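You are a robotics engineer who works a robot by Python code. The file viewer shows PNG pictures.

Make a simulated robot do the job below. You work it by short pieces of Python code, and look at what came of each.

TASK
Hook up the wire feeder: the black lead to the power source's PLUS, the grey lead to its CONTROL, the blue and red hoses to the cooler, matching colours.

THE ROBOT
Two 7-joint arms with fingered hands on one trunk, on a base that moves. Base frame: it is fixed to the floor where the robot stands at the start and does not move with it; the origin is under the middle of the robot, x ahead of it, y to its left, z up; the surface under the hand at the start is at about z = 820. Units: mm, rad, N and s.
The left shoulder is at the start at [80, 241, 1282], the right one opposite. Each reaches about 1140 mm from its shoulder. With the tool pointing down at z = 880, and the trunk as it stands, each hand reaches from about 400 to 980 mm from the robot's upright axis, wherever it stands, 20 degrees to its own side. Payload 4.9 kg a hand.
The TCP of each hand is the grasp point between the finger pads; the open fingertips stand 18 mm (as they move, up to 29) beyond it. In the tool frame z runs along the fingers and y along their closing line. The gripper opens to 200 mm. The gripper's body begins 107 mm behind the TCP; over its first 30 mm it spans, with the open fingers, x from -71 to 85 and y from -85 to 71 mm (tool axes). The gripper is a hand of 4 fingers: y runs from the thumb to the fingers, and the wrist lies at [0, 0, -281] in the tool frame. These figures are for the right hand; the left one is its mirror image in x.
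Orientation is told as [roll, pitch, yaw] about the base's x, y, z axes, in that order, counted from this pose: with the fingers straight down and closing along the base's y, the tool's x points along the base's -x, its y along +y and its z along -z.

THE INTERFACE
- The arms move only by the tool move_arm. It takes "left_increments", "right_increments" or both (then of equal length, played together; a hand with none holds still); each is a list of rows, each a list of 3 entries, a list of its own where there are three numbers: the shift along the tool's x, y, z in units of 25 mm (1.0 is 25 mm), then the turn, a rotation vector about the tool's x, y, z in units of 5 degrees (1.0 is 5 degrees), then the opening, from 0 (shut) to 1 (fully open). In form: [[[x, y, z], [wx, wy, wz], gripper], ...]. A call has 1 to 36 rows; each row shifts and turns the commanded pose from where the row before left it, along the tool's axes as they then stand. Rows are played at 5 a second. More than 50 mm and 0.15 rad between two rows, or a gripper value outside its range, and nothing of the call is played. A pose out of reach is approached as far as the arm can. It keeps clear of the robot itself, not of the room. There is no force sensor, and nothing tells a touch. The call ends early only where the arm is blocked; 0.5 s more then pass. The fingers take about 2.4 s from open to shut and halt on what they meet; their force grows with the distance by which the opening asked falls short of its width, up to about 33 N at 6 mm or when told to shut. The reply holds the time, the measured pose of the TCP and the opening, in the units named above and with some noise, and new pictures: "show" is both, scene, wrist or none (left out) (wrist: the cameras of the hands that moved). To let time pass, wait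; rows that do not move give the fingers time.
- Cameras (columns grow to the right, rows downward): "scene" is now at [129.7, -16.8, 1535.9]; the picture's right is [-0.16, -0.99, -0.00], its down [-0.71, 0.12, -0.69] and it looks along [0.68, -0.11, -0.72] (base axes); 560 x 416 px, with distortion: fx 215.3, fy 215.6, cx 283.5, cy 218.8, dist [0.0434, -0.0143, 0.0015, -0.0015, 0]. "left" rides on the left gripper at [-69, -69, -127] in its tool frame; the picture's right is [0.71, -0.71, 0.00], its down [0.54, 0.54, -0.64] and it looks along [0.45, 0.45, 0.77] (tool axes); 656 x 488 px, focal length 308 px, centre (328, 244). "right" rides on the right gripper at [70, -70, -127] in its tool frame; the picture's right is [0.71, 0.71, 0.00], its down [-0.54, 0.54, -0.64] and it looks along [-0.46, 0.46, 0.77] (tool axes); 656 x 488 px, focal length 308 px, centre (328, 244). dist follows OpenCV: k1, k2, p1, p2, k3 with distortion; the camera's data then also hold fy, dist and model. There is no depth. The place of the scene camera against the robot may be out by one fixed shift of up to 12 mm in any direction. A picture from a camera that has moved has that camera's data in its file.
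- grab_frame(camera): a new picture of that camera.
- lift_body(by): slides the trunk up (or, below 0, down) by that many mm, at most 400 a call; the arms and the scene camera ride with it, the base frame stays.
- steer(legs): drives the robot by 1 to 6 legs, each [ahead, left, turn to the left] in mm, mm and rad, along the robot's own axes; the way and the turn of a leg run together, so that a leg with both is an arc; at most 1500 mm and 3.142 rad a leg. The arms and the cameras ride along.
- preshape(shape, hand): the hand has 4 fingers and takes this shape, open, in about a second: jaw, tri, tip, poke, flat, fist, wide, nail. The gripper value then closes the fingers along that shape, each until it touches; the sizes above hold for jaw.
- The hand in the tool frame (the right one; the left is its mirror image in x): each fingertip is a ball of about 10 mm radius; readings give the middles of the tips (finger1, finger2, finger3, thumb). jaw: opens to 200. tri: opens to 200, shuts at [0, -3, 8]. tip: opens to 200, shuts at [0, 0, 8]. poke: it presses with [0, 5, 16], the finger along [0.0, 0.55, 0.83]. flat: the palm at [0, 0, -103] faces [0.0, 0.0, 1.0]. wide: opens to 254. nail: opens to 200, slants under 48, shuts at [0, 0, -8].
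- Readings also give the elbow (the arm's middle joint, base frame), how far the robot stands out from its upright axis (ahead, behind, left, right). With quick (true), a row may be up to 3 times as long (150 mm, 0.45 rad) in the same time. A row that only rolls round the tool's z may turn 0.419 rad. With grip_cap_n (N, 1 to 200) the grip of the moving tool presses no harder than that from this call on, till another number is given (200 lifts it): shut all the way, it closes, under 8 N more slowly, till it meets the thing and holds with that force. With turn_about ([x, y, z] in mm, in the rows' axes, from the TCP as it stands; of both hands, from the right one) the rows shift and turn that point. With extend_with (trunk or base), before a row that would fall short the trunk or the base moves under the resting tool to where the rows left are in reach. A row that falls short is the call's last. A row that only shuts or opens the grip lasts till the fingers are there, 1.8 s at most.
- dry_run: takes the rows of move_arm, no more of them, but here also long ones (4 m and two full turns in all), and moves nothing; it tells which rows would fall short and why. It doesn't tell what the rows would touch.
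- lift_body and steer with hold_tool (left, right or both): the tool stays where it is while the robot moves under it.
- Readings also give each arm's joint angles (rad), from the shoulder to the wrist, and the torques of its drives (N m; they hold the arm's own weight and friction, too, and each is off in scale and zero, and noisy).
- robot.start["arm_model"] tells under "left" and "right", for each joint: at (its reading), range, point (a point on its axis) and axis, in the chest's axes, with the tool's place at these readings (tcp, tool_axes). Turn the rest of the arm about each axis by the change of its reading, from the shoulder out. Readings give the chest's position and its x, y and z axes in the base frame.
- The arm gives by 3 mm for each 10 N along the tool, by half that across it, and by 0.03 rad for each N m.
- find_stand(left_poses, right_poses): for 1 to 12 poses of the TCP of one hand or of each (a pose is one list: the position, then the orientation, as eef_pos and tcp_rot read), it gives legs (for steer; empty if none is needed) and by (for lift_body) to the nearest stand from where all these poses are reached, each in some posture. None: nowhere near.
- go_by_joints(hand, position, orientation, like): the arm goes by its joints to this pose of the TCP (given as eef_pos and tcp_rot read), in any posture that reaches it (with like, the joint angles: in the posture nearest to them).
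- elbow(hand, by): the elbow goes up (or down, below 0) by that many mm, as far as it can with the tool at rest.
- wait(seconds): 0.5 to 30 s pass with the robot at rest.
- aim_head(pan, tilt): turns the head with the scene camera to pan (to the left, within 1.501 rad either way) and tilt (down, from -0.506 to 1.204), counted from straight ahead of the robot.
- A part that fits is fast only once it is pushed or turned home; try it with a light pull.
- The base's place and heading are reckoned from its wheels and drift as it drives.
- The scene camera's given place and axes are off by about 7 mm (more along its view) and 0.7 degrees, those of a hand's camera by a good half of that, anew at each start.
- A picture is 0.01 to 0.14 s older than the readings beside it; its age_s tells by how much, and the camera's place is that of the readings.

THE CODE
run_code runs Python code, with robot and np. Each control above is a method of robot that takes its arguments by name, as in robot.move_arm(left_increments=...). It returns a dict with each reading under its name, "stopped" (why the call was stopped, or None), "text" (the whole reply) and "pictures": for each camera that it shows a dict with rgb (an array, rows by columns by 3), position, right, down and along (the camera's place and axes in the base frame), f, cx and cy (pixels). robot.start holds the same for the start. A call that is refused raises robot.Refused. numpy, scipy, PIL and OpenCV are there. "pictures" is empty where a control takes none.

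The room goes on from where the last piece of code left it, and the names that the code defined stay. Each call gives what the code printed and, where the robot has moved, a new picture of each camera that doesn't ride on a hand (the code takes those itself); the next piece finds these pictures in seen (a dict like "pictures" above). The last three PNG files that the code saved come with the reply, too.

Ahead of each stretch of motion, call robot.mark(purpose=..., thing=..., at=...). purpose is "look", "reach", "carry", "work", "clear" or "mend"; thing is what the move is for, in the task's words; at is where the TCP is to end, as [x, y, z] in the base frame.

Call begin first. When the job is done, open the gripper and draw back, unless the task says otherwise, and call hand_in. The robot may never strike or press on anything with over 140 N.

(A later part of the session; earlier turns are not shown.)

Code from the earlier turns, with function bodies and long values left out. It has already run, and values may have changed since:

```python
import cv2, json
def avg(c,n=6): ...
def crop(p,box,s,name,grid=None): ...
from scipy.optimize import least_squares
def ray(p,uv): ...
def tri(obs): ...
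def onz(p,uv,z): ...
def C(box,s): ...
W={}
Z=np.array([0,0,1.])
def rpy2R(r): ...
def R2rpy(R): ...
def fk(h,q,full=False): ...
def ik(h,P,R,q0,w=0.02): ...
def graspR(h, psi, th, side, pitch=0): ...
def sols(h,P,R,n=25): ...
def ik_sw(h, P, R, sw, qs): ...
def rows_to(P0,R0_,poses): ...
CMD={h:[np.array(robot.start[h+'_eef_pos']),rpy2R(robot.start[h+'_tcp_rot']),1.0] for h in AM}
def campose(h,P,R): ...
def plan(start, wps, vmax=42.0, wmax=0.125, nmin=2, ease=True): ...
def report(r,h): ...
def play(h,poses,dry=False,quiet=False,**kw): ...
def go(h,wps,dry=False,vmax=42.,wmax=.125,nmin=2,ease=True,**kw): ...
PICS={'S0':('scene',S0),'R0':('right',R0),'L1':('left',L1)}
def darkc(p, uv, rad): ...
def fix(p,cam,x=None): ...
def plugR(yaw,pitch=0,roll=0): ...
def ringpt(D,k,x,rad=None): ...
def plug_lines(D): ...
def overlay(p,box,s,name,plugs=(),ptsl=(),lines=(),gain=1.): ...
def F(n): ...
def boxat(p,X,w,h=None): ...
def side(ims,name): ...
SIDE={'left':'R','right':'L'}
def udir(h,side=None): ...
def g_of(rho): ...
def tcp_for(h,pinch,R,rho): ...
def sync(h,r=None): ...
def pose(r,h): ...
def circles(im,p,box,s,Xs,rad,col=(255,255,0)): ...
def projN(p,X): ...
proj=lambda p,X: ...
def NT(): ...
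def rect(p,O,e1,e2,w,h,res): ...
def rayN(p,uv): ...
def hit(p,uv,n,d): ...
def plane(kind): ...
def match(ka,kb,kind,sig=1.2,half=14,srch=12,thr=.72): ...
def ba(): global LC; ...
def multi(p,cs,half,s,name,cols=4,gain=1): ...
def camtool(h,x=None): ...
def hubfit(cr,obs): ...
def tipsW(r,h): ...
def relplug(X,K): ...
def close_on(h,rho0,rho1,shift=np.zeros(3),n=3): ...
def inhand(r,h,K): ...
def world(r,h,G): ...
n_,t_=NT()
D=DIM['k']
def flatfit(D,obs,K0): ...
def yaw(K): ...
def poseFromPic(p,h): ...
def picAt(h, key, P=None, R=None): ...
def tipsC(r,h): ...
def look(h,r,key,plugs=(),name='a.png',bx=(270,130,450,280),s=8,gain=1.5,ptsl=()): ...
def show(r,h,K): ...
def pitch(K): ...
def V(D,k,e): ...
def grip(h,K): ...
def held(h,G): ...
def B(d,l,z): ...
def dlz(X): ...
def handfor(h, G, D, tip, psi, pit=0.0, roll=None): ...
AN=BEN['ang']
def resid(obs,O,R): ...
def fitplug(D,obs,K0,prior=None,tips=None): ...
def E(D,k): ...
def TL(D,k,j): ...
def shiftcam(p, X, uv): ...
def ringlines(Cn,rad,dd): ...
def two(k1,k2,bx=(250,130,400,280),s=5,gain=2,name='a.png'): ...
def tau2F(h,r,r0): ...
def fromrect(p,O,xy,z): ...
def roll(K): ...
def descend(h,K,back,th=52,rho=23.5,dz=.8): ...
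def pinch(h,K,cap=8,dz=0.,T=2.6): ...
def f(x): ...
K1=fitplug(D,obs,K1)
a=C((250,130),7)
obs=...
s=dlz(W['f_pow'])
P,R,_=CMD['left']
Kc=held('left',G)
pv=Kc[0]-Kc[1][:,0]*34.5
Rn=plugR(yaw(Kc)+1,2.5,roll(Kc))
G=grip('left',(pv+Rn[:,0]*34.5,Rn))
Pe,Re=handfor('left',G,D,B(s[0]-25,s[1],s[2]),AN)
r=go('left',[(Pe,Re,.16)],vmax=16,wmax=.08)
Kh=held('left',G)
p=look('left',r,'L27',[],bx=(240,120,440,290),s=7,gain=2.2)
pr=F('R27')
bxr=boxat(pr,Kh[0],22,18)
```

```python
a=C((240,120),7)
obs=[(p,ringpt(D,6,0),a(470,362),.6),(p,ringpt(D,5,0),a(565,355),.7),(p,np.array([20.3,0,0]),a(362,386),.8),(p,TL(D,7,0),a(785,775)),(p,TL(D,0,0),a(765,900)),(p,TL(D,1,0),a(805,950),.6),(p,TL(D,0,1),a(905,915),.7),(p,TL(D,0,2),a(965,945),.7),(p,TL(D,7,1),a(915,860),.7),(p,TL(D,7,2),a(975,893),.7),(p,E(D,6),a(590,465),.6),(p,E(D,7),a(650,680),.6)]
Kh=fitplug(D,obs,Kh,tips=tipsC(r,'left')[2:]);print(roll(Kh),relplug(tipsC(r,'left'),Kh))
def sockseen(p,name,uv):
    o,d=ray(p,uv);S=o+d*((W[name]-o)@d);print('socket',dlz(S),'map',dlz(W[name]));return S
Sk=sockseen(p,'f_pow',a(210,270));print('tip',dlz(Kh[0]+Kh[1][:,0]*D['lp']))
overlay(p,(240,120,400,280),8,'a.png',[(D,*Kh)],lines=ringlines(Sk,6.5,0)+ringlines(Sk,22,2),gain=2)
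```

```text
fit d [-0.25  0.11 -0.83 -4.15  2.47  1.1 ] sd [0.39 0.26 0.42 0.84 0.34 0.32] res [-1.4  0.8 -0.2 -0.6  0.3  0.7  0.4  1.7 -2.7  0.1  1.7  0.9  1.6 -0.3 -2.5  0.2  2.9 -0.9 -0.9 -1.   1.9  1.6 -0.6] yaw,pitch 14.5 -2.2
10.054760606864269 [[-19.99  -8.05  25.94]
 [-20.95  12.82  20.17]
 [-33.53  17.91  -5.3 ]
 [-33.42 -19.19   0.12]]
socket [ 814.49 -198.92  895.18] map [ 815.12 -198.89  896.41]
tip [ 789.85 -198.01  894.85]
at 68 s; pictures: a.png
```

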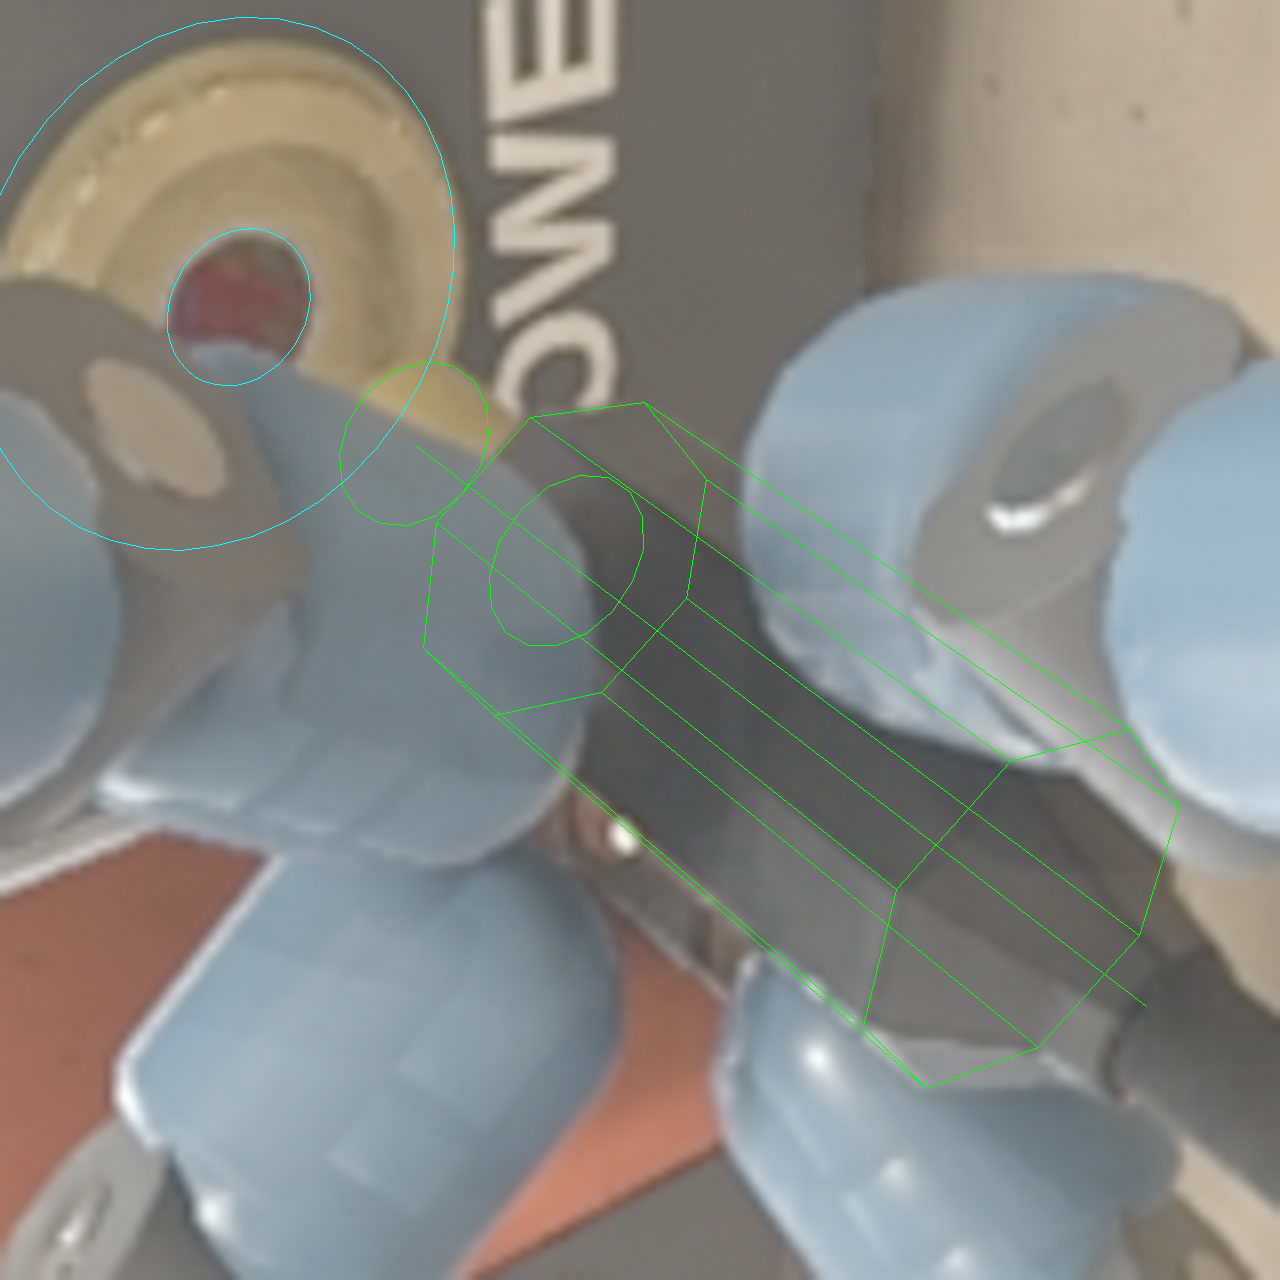

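```python
G=grip('left',Kh);s=dlz(Sk)
wp=[(*handfor('left',G,D,B(s[0]-12,s[1],s[2]),AN,0),.16),(*handfor('left',G,D,B(s[0]+7,s[1],s[2]),AN,0),.16)]
r=go('left',wp,vmax=6,wmax=.03);print(r['left_joint torques'])
Kh=held('left',G);p=look('left',r,'L28',[(D,*Kh)],bx=(240,120,440,290),s=7,gain=2.2,ptsl=[Sk])
```

```text
left t 70.3 stopped None pos [794.7 -22.6 909.5] err [-2.86 -1.19 -1.38] rot err deg [-0.14 -0.01 -0.23] w 35.9
  q [-1.173, 0.529, 0.817, 1.742, -0.81, -1.213, 1.201] elbow [206.7, 21.4, 911.8] chest z 1281.3
  tips [[-16.8, 0.0, 1.9], [-0.1, 13.8, 2.6], [25.7, 1.6, 6.9], [0.0, -25.7, 7.2]]
[3.84, 26.18, -7.17, 12.07, -0.97, 2.78, 0.18]
  cam-derived err [-2.45 -1.89 -1.35]
at 70 s; pictures: scene, a.png
```

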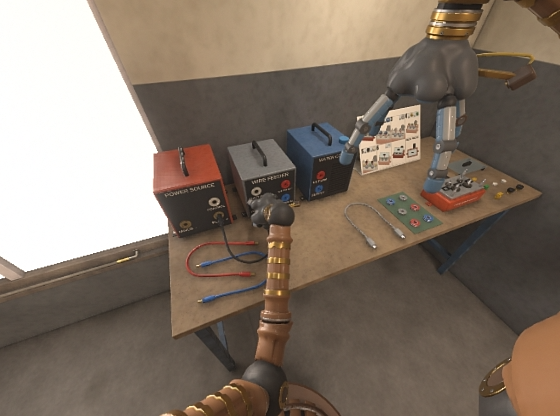

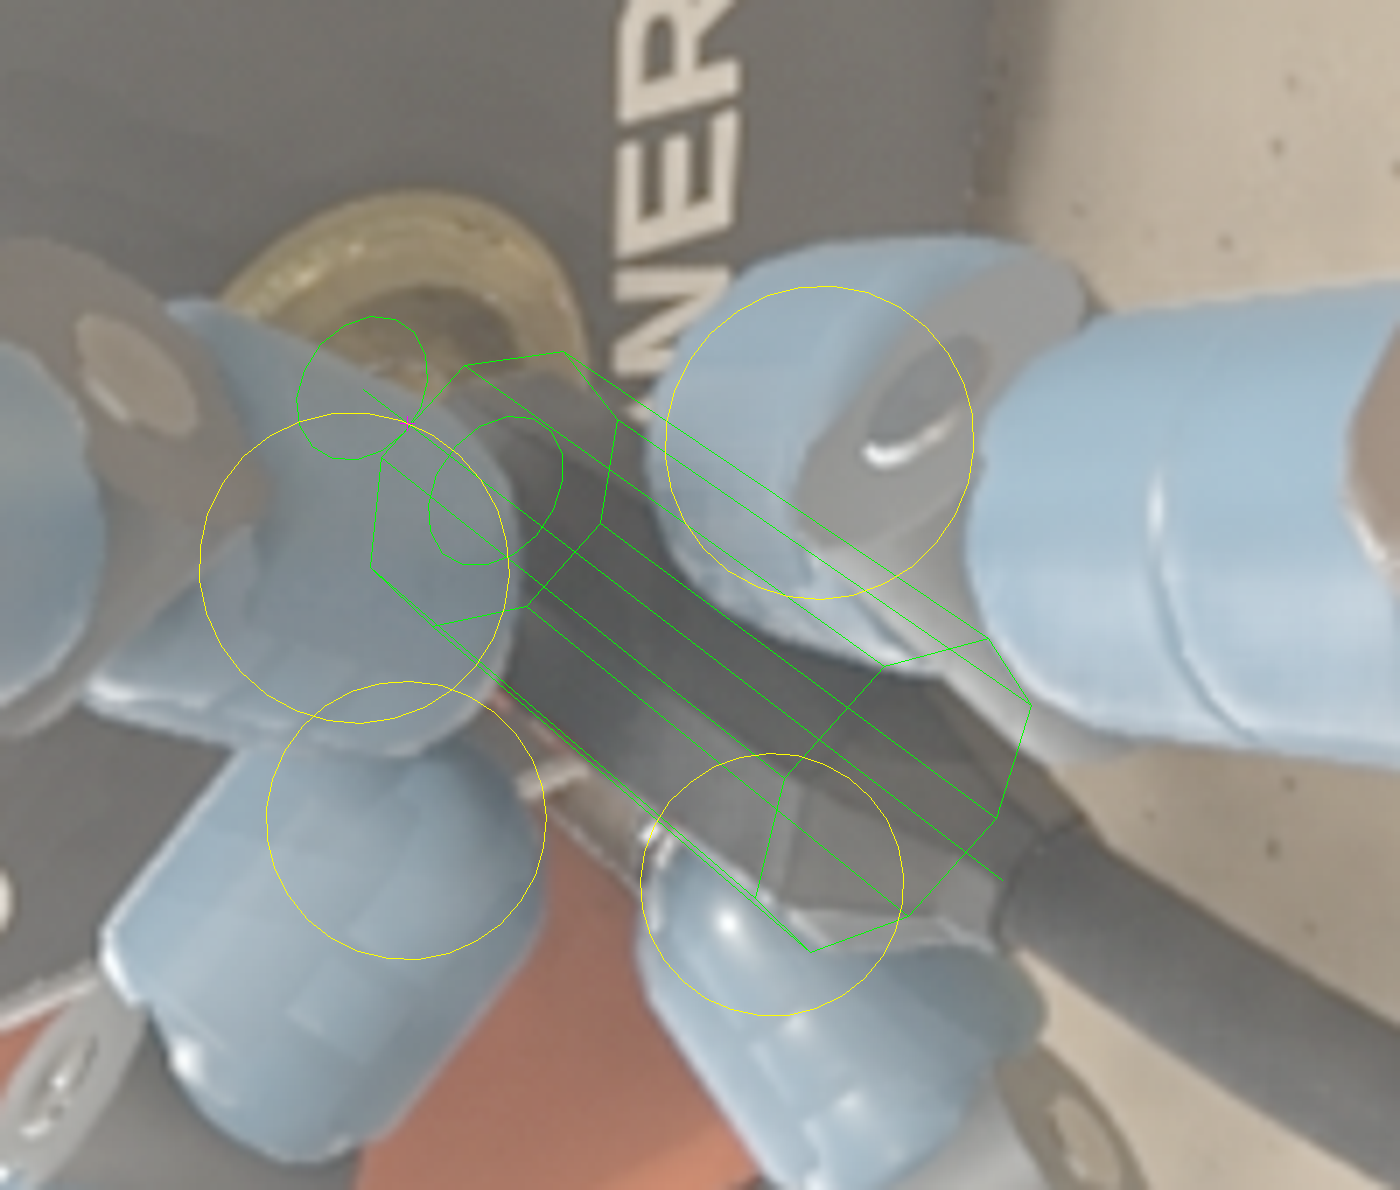

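```python
robot.mark(purpose='work',thing='black lead, press home in POWER',at=(CMD['left'][0]+n_*20).round().tolist())
P,R,g=CMD['left']
r=play('left',[(P+n_*d,R,g) for d in (2.5,5,7)]);print(r['left_joint torques'],dlz(r['left_eef_pos']),dlz(CMD['left'][0]))
PICS['L29']=('left',avg('left',3));two('L28','L29',bx=(255,135,405,275));print(dlz(poseFromPic(PICS['L29'][1],'left')[0]))
```

```text
left t 71.2 stopped None pos [799.6 -21.9 911.1] err [-4.78 -2.06  0.22] rot err deg [-0.21  0.06 -0.18] w 35.9
  q [-1.159, 0.539, 0.813, 1.73, -0.808, -1.208, 1.192] elbow [210.4, 20.0, 913.3] chest z 1281.3
  tips [[-16.8, 0.0, 1.9], [-0.1, 13.8, 2.6], [26.7, 1.1, 7.4], [0.0, -25.7, 7.2]]
[2.64, 26.64, -5.81, 13.18, -0.82, 2.77, 0.07] [ 774.35 -200.55  911.1 ] [ 779.47 -199.61  910.88]
[ 775.81 -200.18  911.82]
at 71 s; pictures: scene, a.png
```

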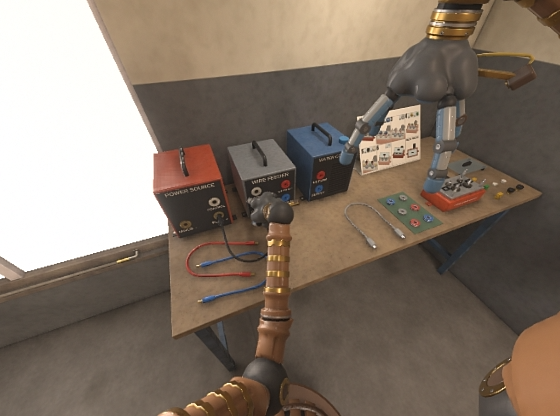

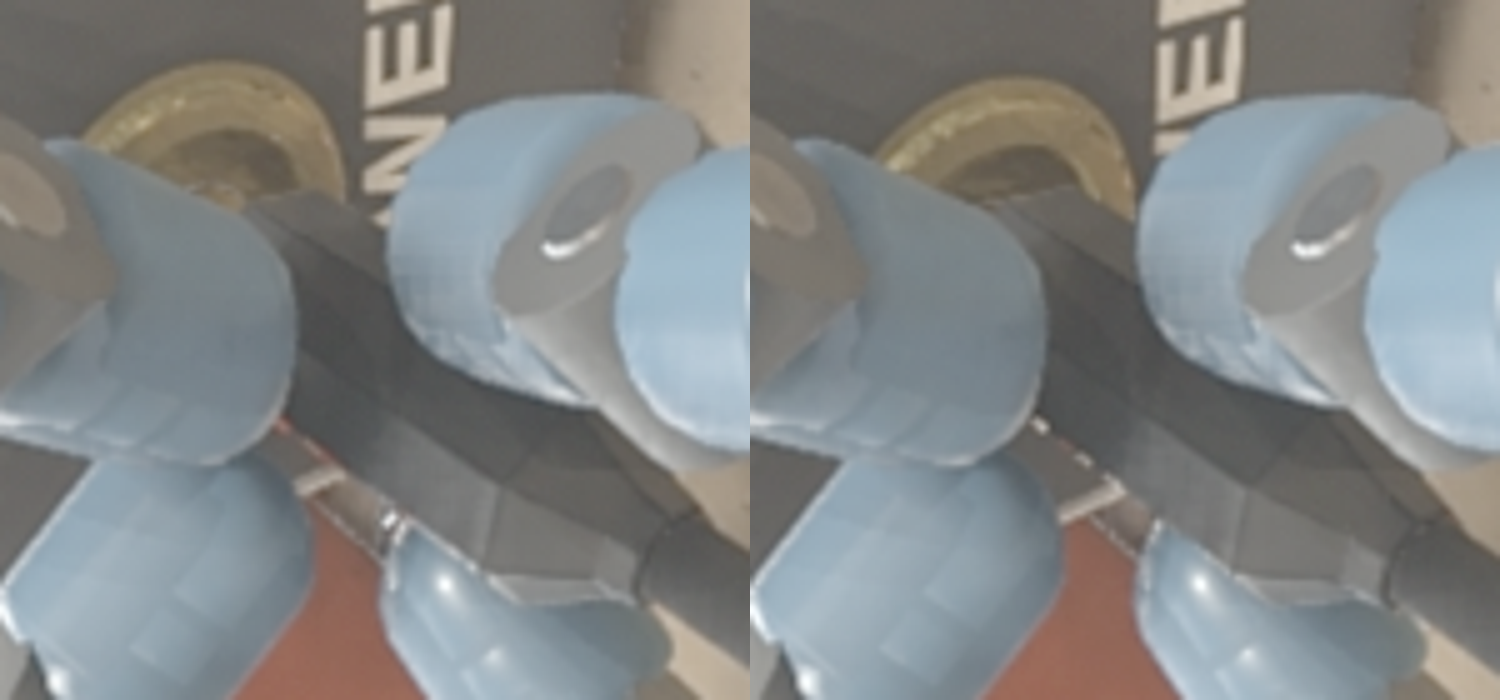

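```python
P,R,g=CMD['left']
r=play('left',[(P+n_*d,R,g) for d in (3,6,9,11)]);print(r['left_joint torques'],dlz(r['left_eef_pos']),dlz(CMD['left'][0]))
PICS['L30']=('left',avg('left',3));two('L29','L30',bx=(255,135,405,275));print(dlz(poseFromPic(PICS['L30'][1],'left')[0]))
```

```text
left t 72.4 stopped None pos [808.7 -20.4 911.2] err [-6.4  -3.03  0.32] rot err deg [-0.14  0.32 -0.22] w 36.2
  q [-1.138, 0.557, 0.812, 1.709, -0.806, -1.201, 1.18] elbow [216.8, 19.7, 919.6] chest z 1281.9
  tips [[-16.8, 0.0, 1.9], [-0.1, 13.8, 2.6], [26.6, 0.9, 5.9], [0.0, -25.7, 7.2]]
[4.91, 28.99, -5.82, 12.97, -0.88, 4.05, 0.09] [ 783.56 -201.13  911.2 ] [ 790.47 -199.61  910.88]
[ 783.81 -201.29  911.99]
at 72 s; pictures: scene, a.png
```

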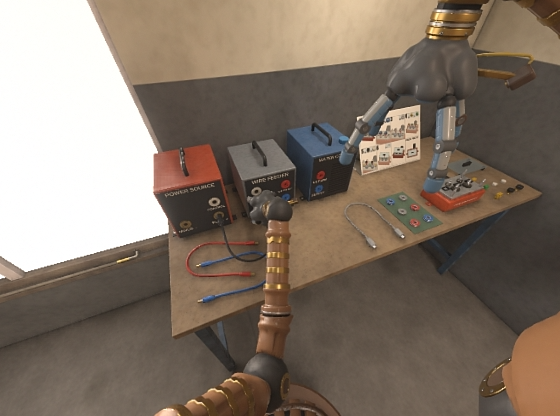

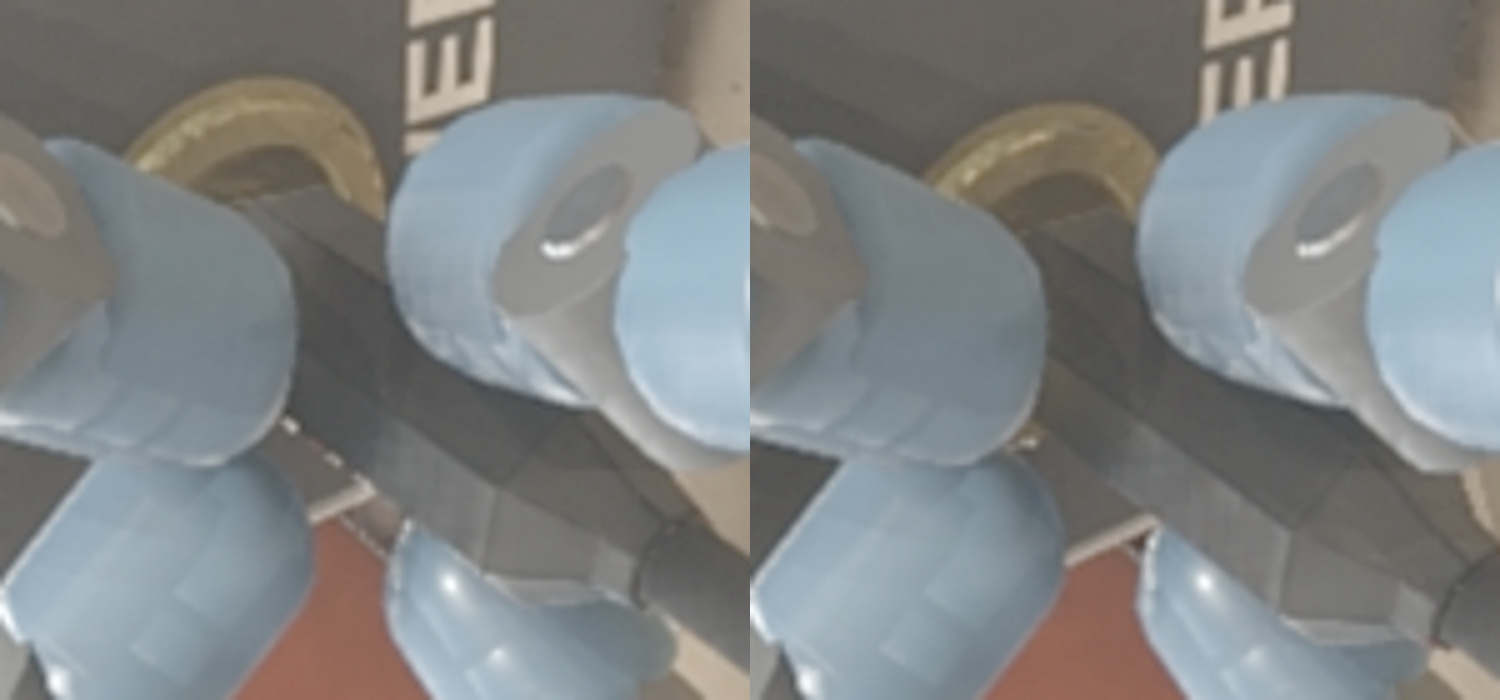

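```python
Pm=(np.array(r['left_eef_pos'])+poseFromPic(PICS['L30'][1],'left')[0])/2
p=picAt('left','L30',Pm);overlay(p,(275,145,405,275),10,'a.png',gain=2.2)
p23=F('L23');bx=(275,290,345,375)
side([overlay(p23,bx,10,None,gain=2),overlay(p23,bx,10,None,[(D,W['p_plus']-n_*3,plugR(AN))],lines=ringlines(W['p_plus'],21.5,1),gain=2)],'b.png')
```

```text
at 72 s; pictures: a.png, b.png
```

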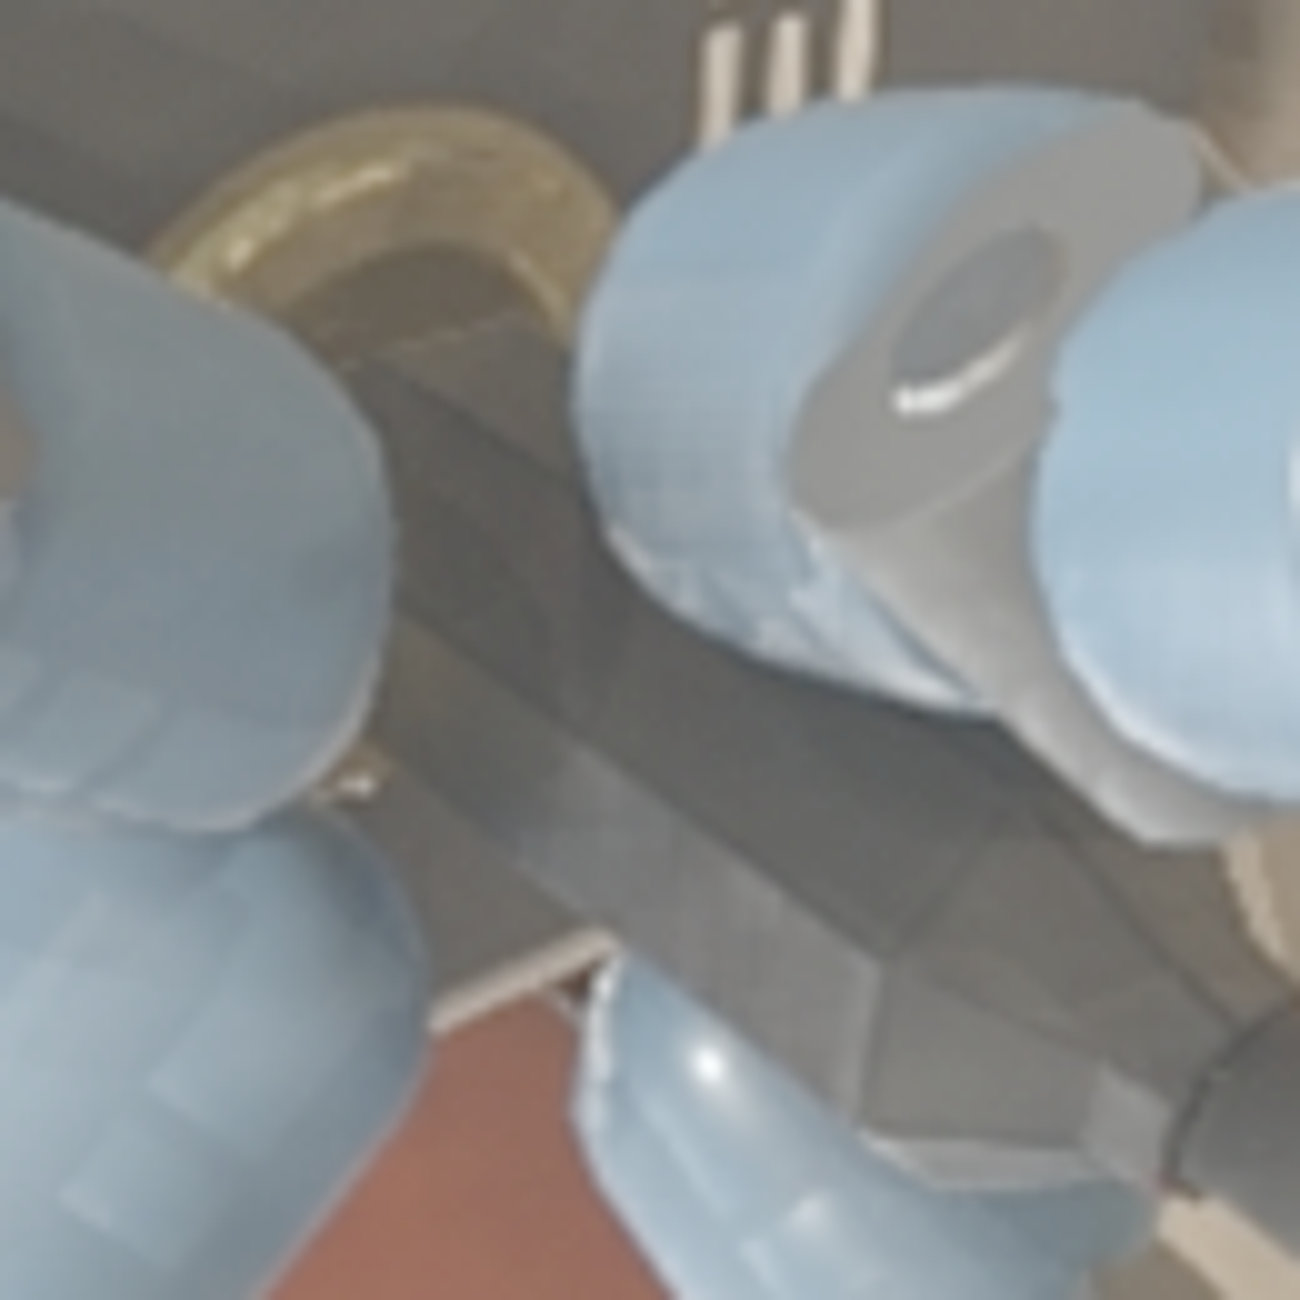

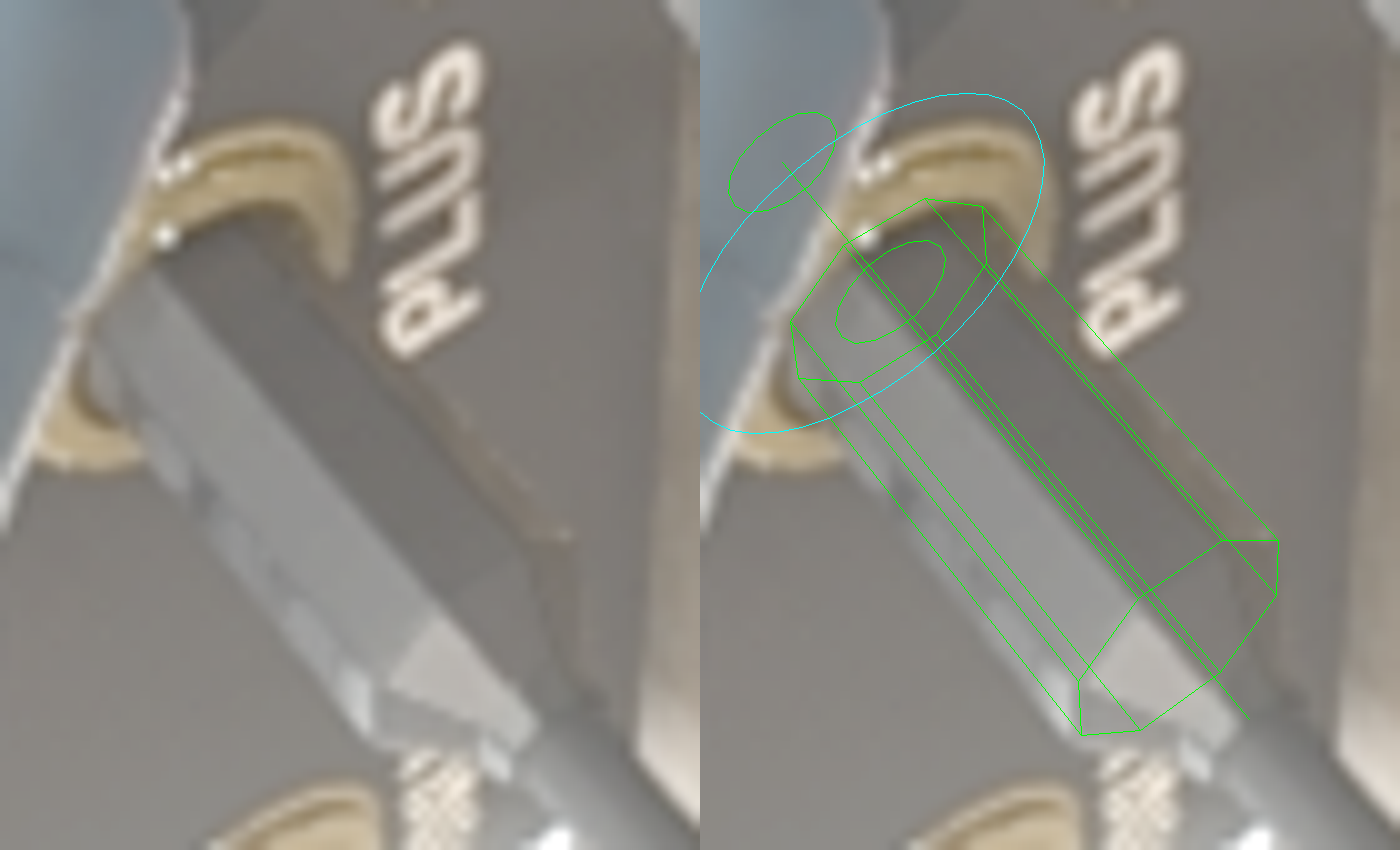

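```python
def ringres(p,Cn,rad,dd,uvs):
    X=hit(p,uvs,n_,Cn@n_+dd)-Cn;return np.hypot(X@t_,X[:,2])-rad
def edgepts(p,Cn,rad,dd,angs,w=2.2):
    # strongest radial edge near a ring
    g=cv2.GaussianBlur(p['rgb'].astype(np.float32),(0,0),.6);out=[]
    for an in np.radians(angs):
        rr=np.linspace(rad-w,rad+w,45);uv=projN(p,Cn+n_*dd+rr[:,None]*(np.cos(an)*t_+np.sin(an)*Z)).astype(np.float32)
        v=cv2.remap(g,uv[None,:,0],uv[None,:,1],cv2.INTER_CUBIC)[0];gr=np.linalg.norm(v[4:]-v[:-4],axis=1);out.append(uv[gr.argmax()+2])
    return np.array(out,float)
p23=picAt('left','L23',*poseFromPic(PICS['L23'][1],'left'));o,d=ray(p23,(276.21,158.86));S23=o+d*((W['f_pow']-o)@d)
RING={}
for nm,rad,dd,angs in [('hole',6.4,0,range(0,360,20)),('rim',14.3,-2,list(range(70,330,15))),('out',21.3,0,list(range(80,315,15)))]:
    e=edgepts(p23,S23,rad,dd,angs);s_=least_squares(lambda x:ringres(p23,S23,x[0],x[1],e),[rad,dd],loss='soft_l1',f_scale=.2);RING[nm]=s_.x;print(nm,s_.x,np.abs(s_.fun).max().round(2))
a=C((275,145),10)
outp=np.array([a(140,255),a(280,140),a(430,103),a(560,150),a(615,215),a(320,800)]);rimp=np.array([a(290,305),a(430,243),a(520,275),a(565,335)])
ob=[(p,TL(D,7,0),a(880,962)),(p,TL(D,0,0),a(862,1132)),(p,TL(D,1,0),a(935,1185),.7),(p,TL(D,6,0),a(1015,810)),(p,ringpt(D,5,0),a(520,318)),(p,ringpt(D,6,0),a(368,365)),(p,TL(D,7,1),a(1100,1065),.7),(p,TL(D,7,2),a(1170,1110),.7),(p,TL(D,0,1),a(1085,1148),.7),(p,TL(D,0,2),a(1160,1178),.7),(p,E(D,7),a(410,615))]
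def gapfit(D,ob,p,S0,outp,rimp,ro):
    def f(x):
        S=S0+B(*x[:3]);R=plugR(AN+x[4],x[5],x[6]);O=S+n_*x[3]
        return np.concatenate([resid(ob,O,R),ringres(p,S,*RING['out'],outp)/.3,ringres(p,S,*RING['rim'],rimp)/.3 if len(rimp) else [],x[:3]/1.5])
    s_=least_squares(f,[0,0,0,-4,0,0,ro]);sd=np.sqrt(np.diag(np.linalg.inv(s_.jac.T@s_.jac)));print('socket shift',s_.x[:3],'shoulder',s_.x[3].round(2),'+-',sd[3].round(2),'yaw,pitch,roll',s_.x[4:],'max',np.abs(s_.fun).max().round(1));return s_.x
x=gapfit(D,ob,p,Sk,outp,rimp,10)
b=C((275,290),10)
ob=[(p23,TL(D,7,0),b(435,615)),(p23,TL(D,0,0),b(375,680)),(p23,TL(D,1,0),b(372,735),.7),(p23,TL(D,6,0),b(525,560),.7),(p23,TL(D,5,0),b(572,540),.7),(p23,ringpt(D,7,0),b(150,262)),(p23,ringpt(D,6,0),b(228,222),.7),(p23,ringpt(D,0,0),b(97,330),.7),(p23,TL(D,7,2),b(540,720),.7)]
x=gapfit(D,ob,p23,W['p_plus']+S23-W['f_pow'],np.array([b(195,138),b(280,121),b(340,145),b(358,205),b(345,280),b(130,467),b(85,472),b(35,455)]),np.array([b(255,203),b(300,225),b(75,410)]),0)
```

```text
hole [ 6.67 -0.25] 0.24
rim [14.83 -2.7 ] 3.1
out [21.42 -0.1 ] 0.88
socket shift [-0.    1.1  -0.11] shoulder -7.56 +- 0.31 yaw,pitch,roll [0.75 1.92 5.11] max 3.1
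socket shift [-2.6  -2.41  1.4 ] shoulder -1.58 +- 0.51 yaw,pitch,roll [ 3.13 -0.96 47.26] max 6.8
at 72 s; pictures: none, as the robot has not moved
```

```python
P,R,g=CMD['left']
r=play('left',[(P-n_*3.5-Z*.5,R,g),(P-n_*5.5-Z*2,R,g),(P-n_*5.5-Z*2.5,R,g),(P-n_*5.5-Z*2.5,R,g)],grip_cap_n=22);print(r['left_joint torques'])
PICS['L31']=('left',avg('left',3));two('L30','L31',bx=(255,135,405,275))
```

```text
left t 73.7 stopped None pos [807.  -19.3 910.1] err [-2.74 -0.7   1.72] rot err deg [-0.27 -0.2  -0.03] w 34.1
  q [-1.145, 0.548, 0.81, 1.71, -0.813, -1.196, 1.196] elbow [212.4, 20.2, 917.9] chest z 1281.9
  tips [[-8.9, -2.5, -2.7], [1.8, 9.2, 0.2], [24.7, 2.6, 6.8], [0.6, -23.7, 6.5]]
[0.9, 26.47, -6.52, 11.1, -0.19, 1.99, 0.14]
at 74 s; pictures: scene, a.png
```

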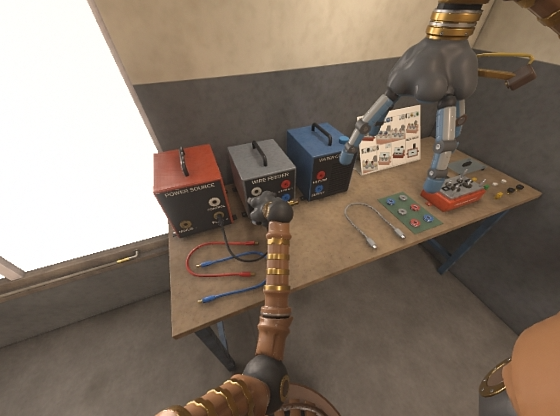

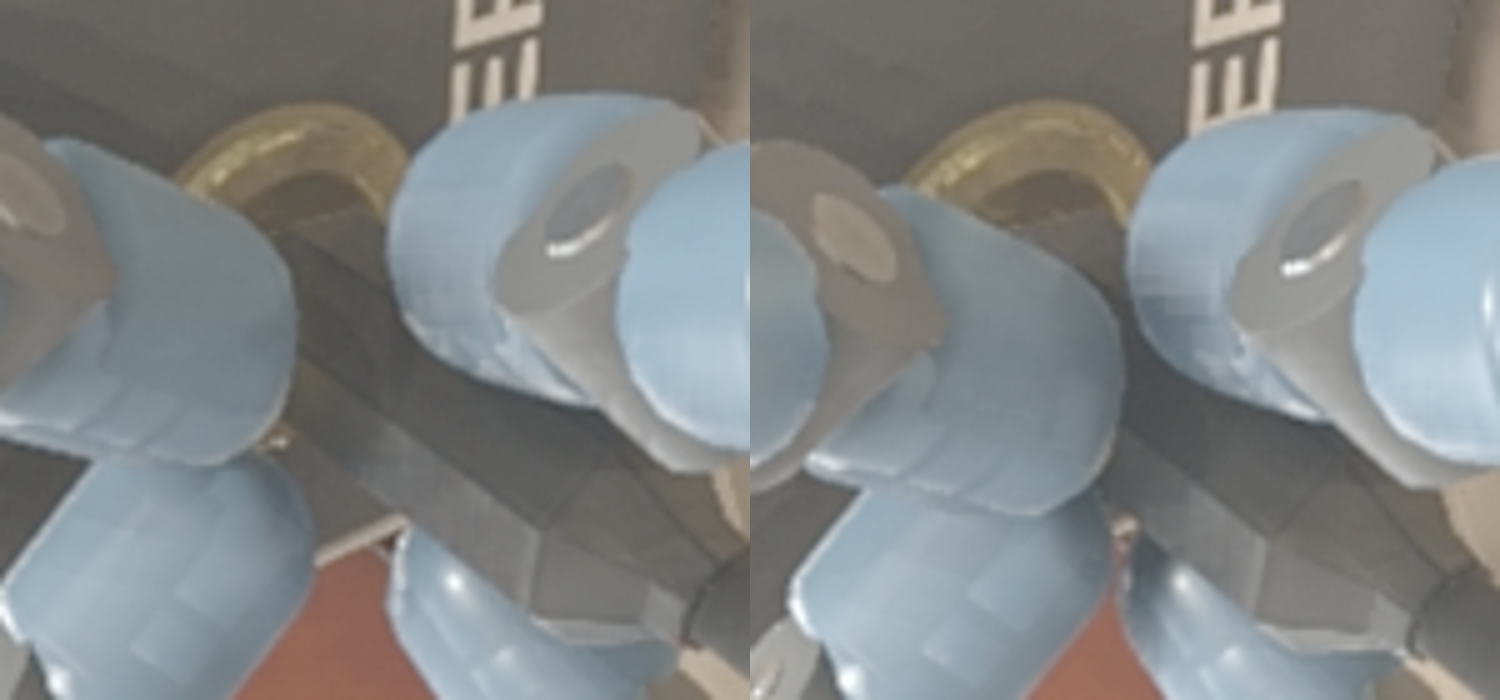

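```python
P,R,g=CMD['left']
r=play('left',[(P+n_*d,R,g) for d in (3.5,7,10,13)]);print(r['left_joint torques'],dlz(r['left_eef_pos']),dlz(CMD['left'][0]))
PICS['L32']=('left',avg('left',3));two('L31','L32',bx=(255,135,405,275));print(dlz(poseFromPic(PICS['L32'][1],'left')[0]))
```

```text
left t 75.0 stopped None pos [817.3 -19.  908.8] err [-5.11 -3.31  0.42] rot err deg [-0.04  0.22 -0.13] w 34.5
  q [-1.119, 0.569, 0.806, 1.682, -0.81, -1.185, 1.182] elbow [222.3, 15.6, 924.3] chest z 1281.9
  tips [[-9.7, -2.1, -0.8], [2.2, 10.6, -0.6], [22.9, 4.7, 5.3], [0.6, -23.7, 6.5]]
[4.11, 28.03, -5.25, 11.61, -0.57, 3.69, 0.11] [ 792.25 -201.69  908.8 ] [ 797.97 -199.61  908.38]
[ 793.29 -201.45  910.47]
at 75 s; pictures: scene, a.png
```

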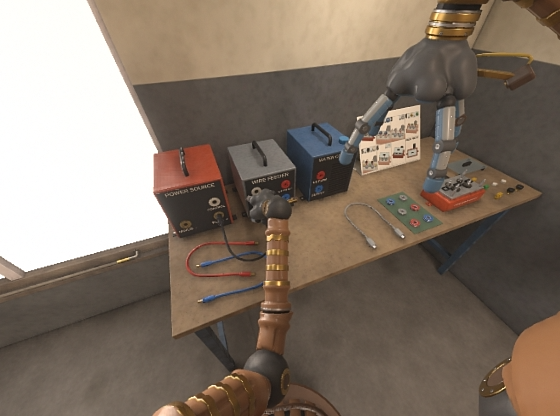

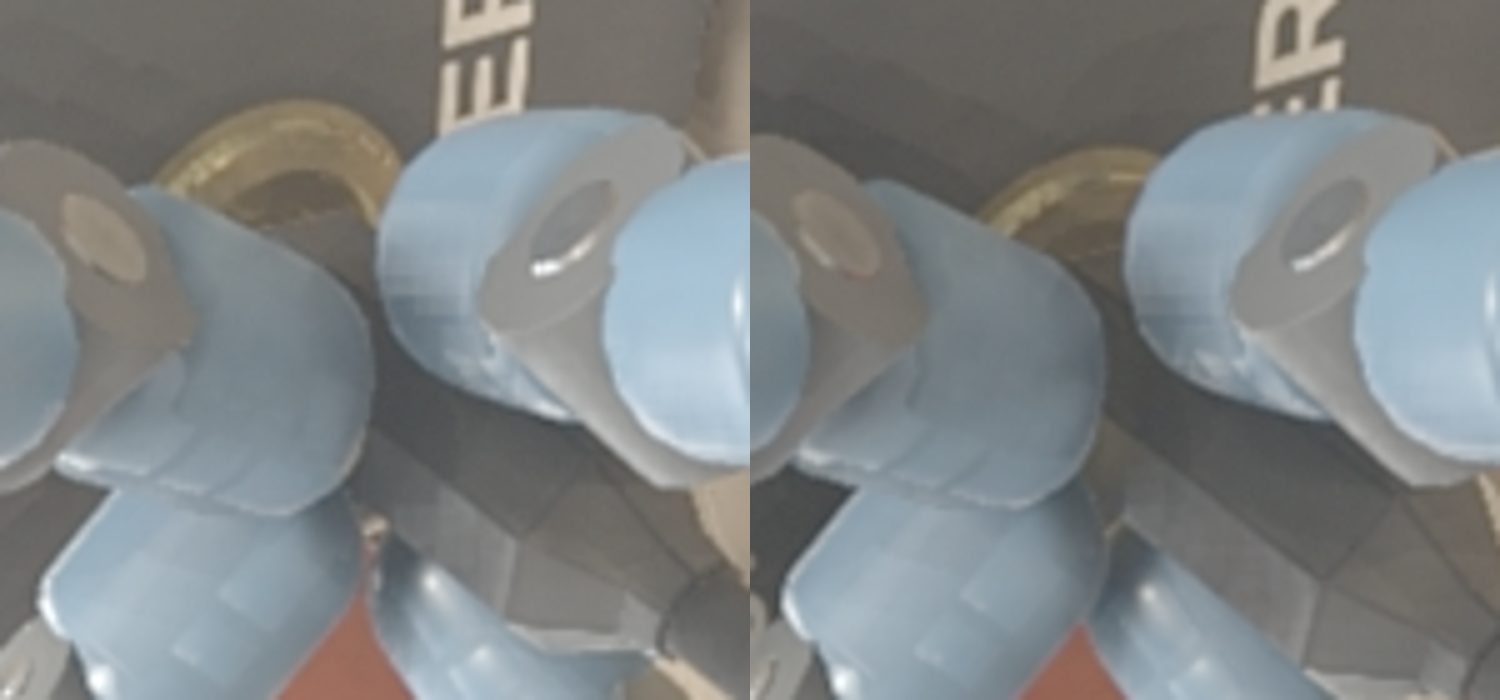

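```python
def regrip(h,s,back,rho=25,th=66,cap=24,pitch_z=0.):
    # from the pinch to all four tips round the body, `back` mm in front of the hole's plane
    P,R,_=CMD[h];g=g_of(rho)
    R2=graspR(h,AN,th,SIDE[h]);P2=B(s[0]-back,s[1],s[2]+pitch_z)-R2[:,2]*8
    return P2,R2,g
s=dlz(Sk)+[0,.3,0];P2,R2,g=regrip('left',s,37)
robot.mark(purpose='reach',thing='black lead, four-finger grip at POWER',at=P2.round().tolist())
P,R,g0=CMD['left'];Pn=P-n_*5.5
ps=[(Pn,R,g0),(Pn,R,g_of(22)),(Pn-n_*1,R,g_of(23.5)),(Pn-n_*3,R,g),(Pn-n_*7,R,g)]+plan([Pn-n_*7,R,g],[(P2,R2,g)],vmax=9,wmax=.07)
r=play('left',ps)
Kh=(Sk-n_*3.5,plugR(AN,0,5));p=look('left',r,'L33',[(D,*Kh)],bx=(250,130,430,290),s=8,gain=2.2)
```

```text
left t 78.2 stopped None pos [793.7 -22.8 898.2] err [-1.41 -1.85 -0.23] rot err deg [-0.34 -0.19 -0.18] w 51.5
  q [-1.227, 0.389, 0.801, 1.737, -0.911, -0.997, 1.401] elbow [172.1, 66.1, 880.6] chest z 1281.6
  tips [[-34.6, 0.0, 7.8], [0.4, 35.8, 8.0], [35.2, -0.5, 8.1], [-0.2, -35.0, 7.9]]
  cam-derived err [-0.95 -0.17 -1.82]
at 78 s; pictures: scene, a.png
```

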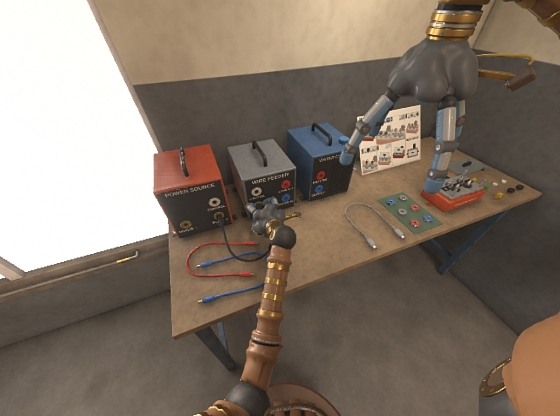

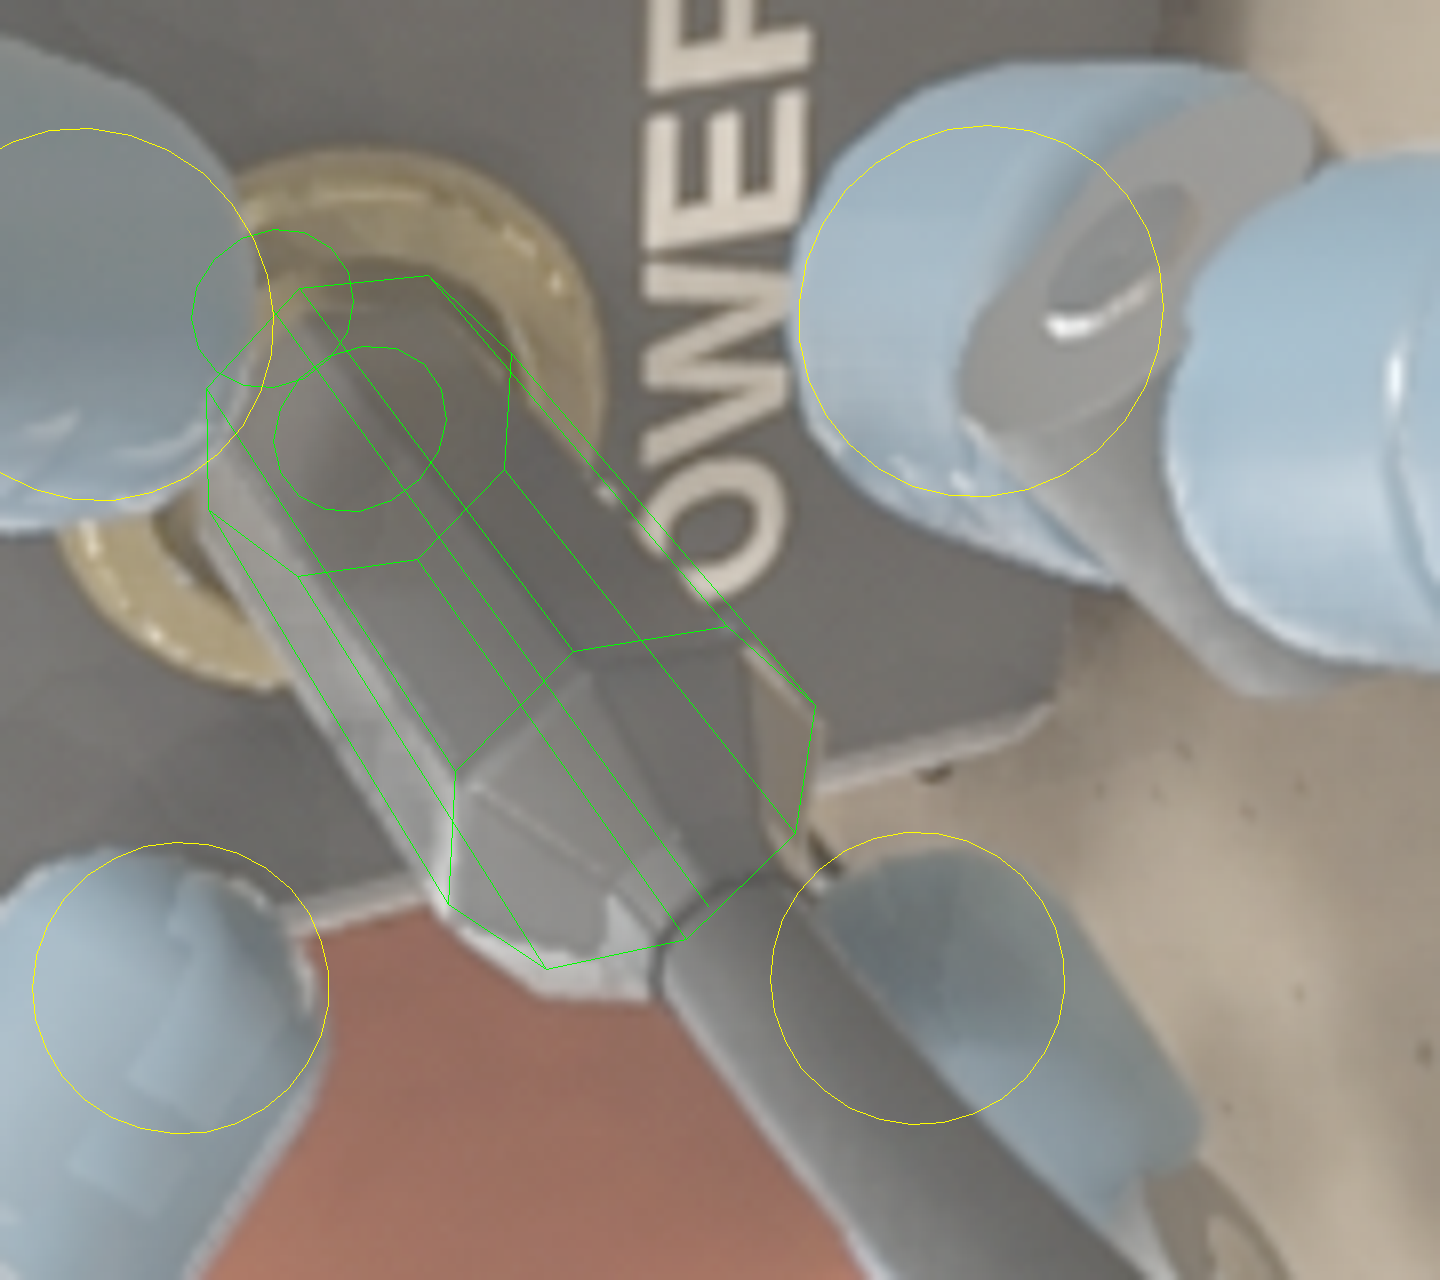

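```python
a=C((250,130),8)
outp=edgepts(p,Sk+B(0,.8,0),21.4,0,[150,170,190,210,230,250,20,40,355],w=3)
ob=[(p,TL(D,7,0),a(465,790)),(p,TL(D,6,0),a(587,665)),(p,TL(D,5,0),a(742,645)),(p,TL(D,4,0),a(825,722)),(p,TL(D,0,0),a(455,922)),(p,TL(D,1,0),a(545,995)),(p,ringpt(D,6,0),a(300,315)),(p,ringpt(D,5,0),a(425,303)),(p,ringpt(D,0,0),a(198,530),.7)]
x=gapfit(D,ob,p,Sk,np.array([a(240,178),a(365,147),a(520,205),a(595,320),a(605,420),a(270,692),a(140,655),a(60,540)]),np.array([a(380,257),a(480,295),a(160,545)]),5)
P,R,_=CMD['left'];P=P+t_*.8
r=play('left',[(P,R,0.)],quiet=True,grip_cap_n=24);r=robot.wait(seconds=1.3);show(r,'left',Kh);r0=r
PICS['L34']=('left',avg('left',3))
robot.mark(purpose='work',thing='black lead, press home in POWER',at=(P+n_*3).round().tolist())
r=play('left',[(P+n_*d,R,0) for d in (3,6,8.5,10.5)]);print('F',dlz(tau2F('left',r,r0)),dlz(r['left_eef_pos']),dlz(r0['left_eef_pos']))
PICS['L35']=('left',avg('left',3));two('L34','L35',bx=(255,135,405,275))
```

```text
socket shift [-1.14  1.56  1.15] shoulder -3.48 +- 0.37 yaw,pitch,roll [1.3  1.23 7.42] max 2.0
81.3 w 22.9 [[-29.1, -11.4, 14.7], [-29.1, 15.4, 9.7], [-39.0, 13.0, -12.1], [-40.3, -13.6, -10.9]] [[-19.8, 0.4, 6.5], [1.1, 17.9, 7.5], [17.8, 0.5, 7.4], [0.1, -19.4, 6.7]] err [ 0.5 -0.  -0.6]
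left t 82.5 stopped None pos [799.6 -20.5 899. ] err [-5.56 -2.69  0.57] rot err deg [-0.1  -0.02 -0.29] w 23.5
  q [-1.21, 0.4, 0.798, 1.723, -0.911, -0.988, 1.391] elbow [178.6, 62.3, 881.9] chest z 1282.4
  tips [[-19.4, 0.9, 6.4], [2.2, 17.5, 7.5], [18.9, -0.7, 6.7], [0.1, -19.4, 6.7]]
F [16.62 -1.7   3.53] [ 774.66 -199.19  899.  ] [ 770.64 -197.95  897.8 ]
at 82 s; pictures: scene, a.png
```

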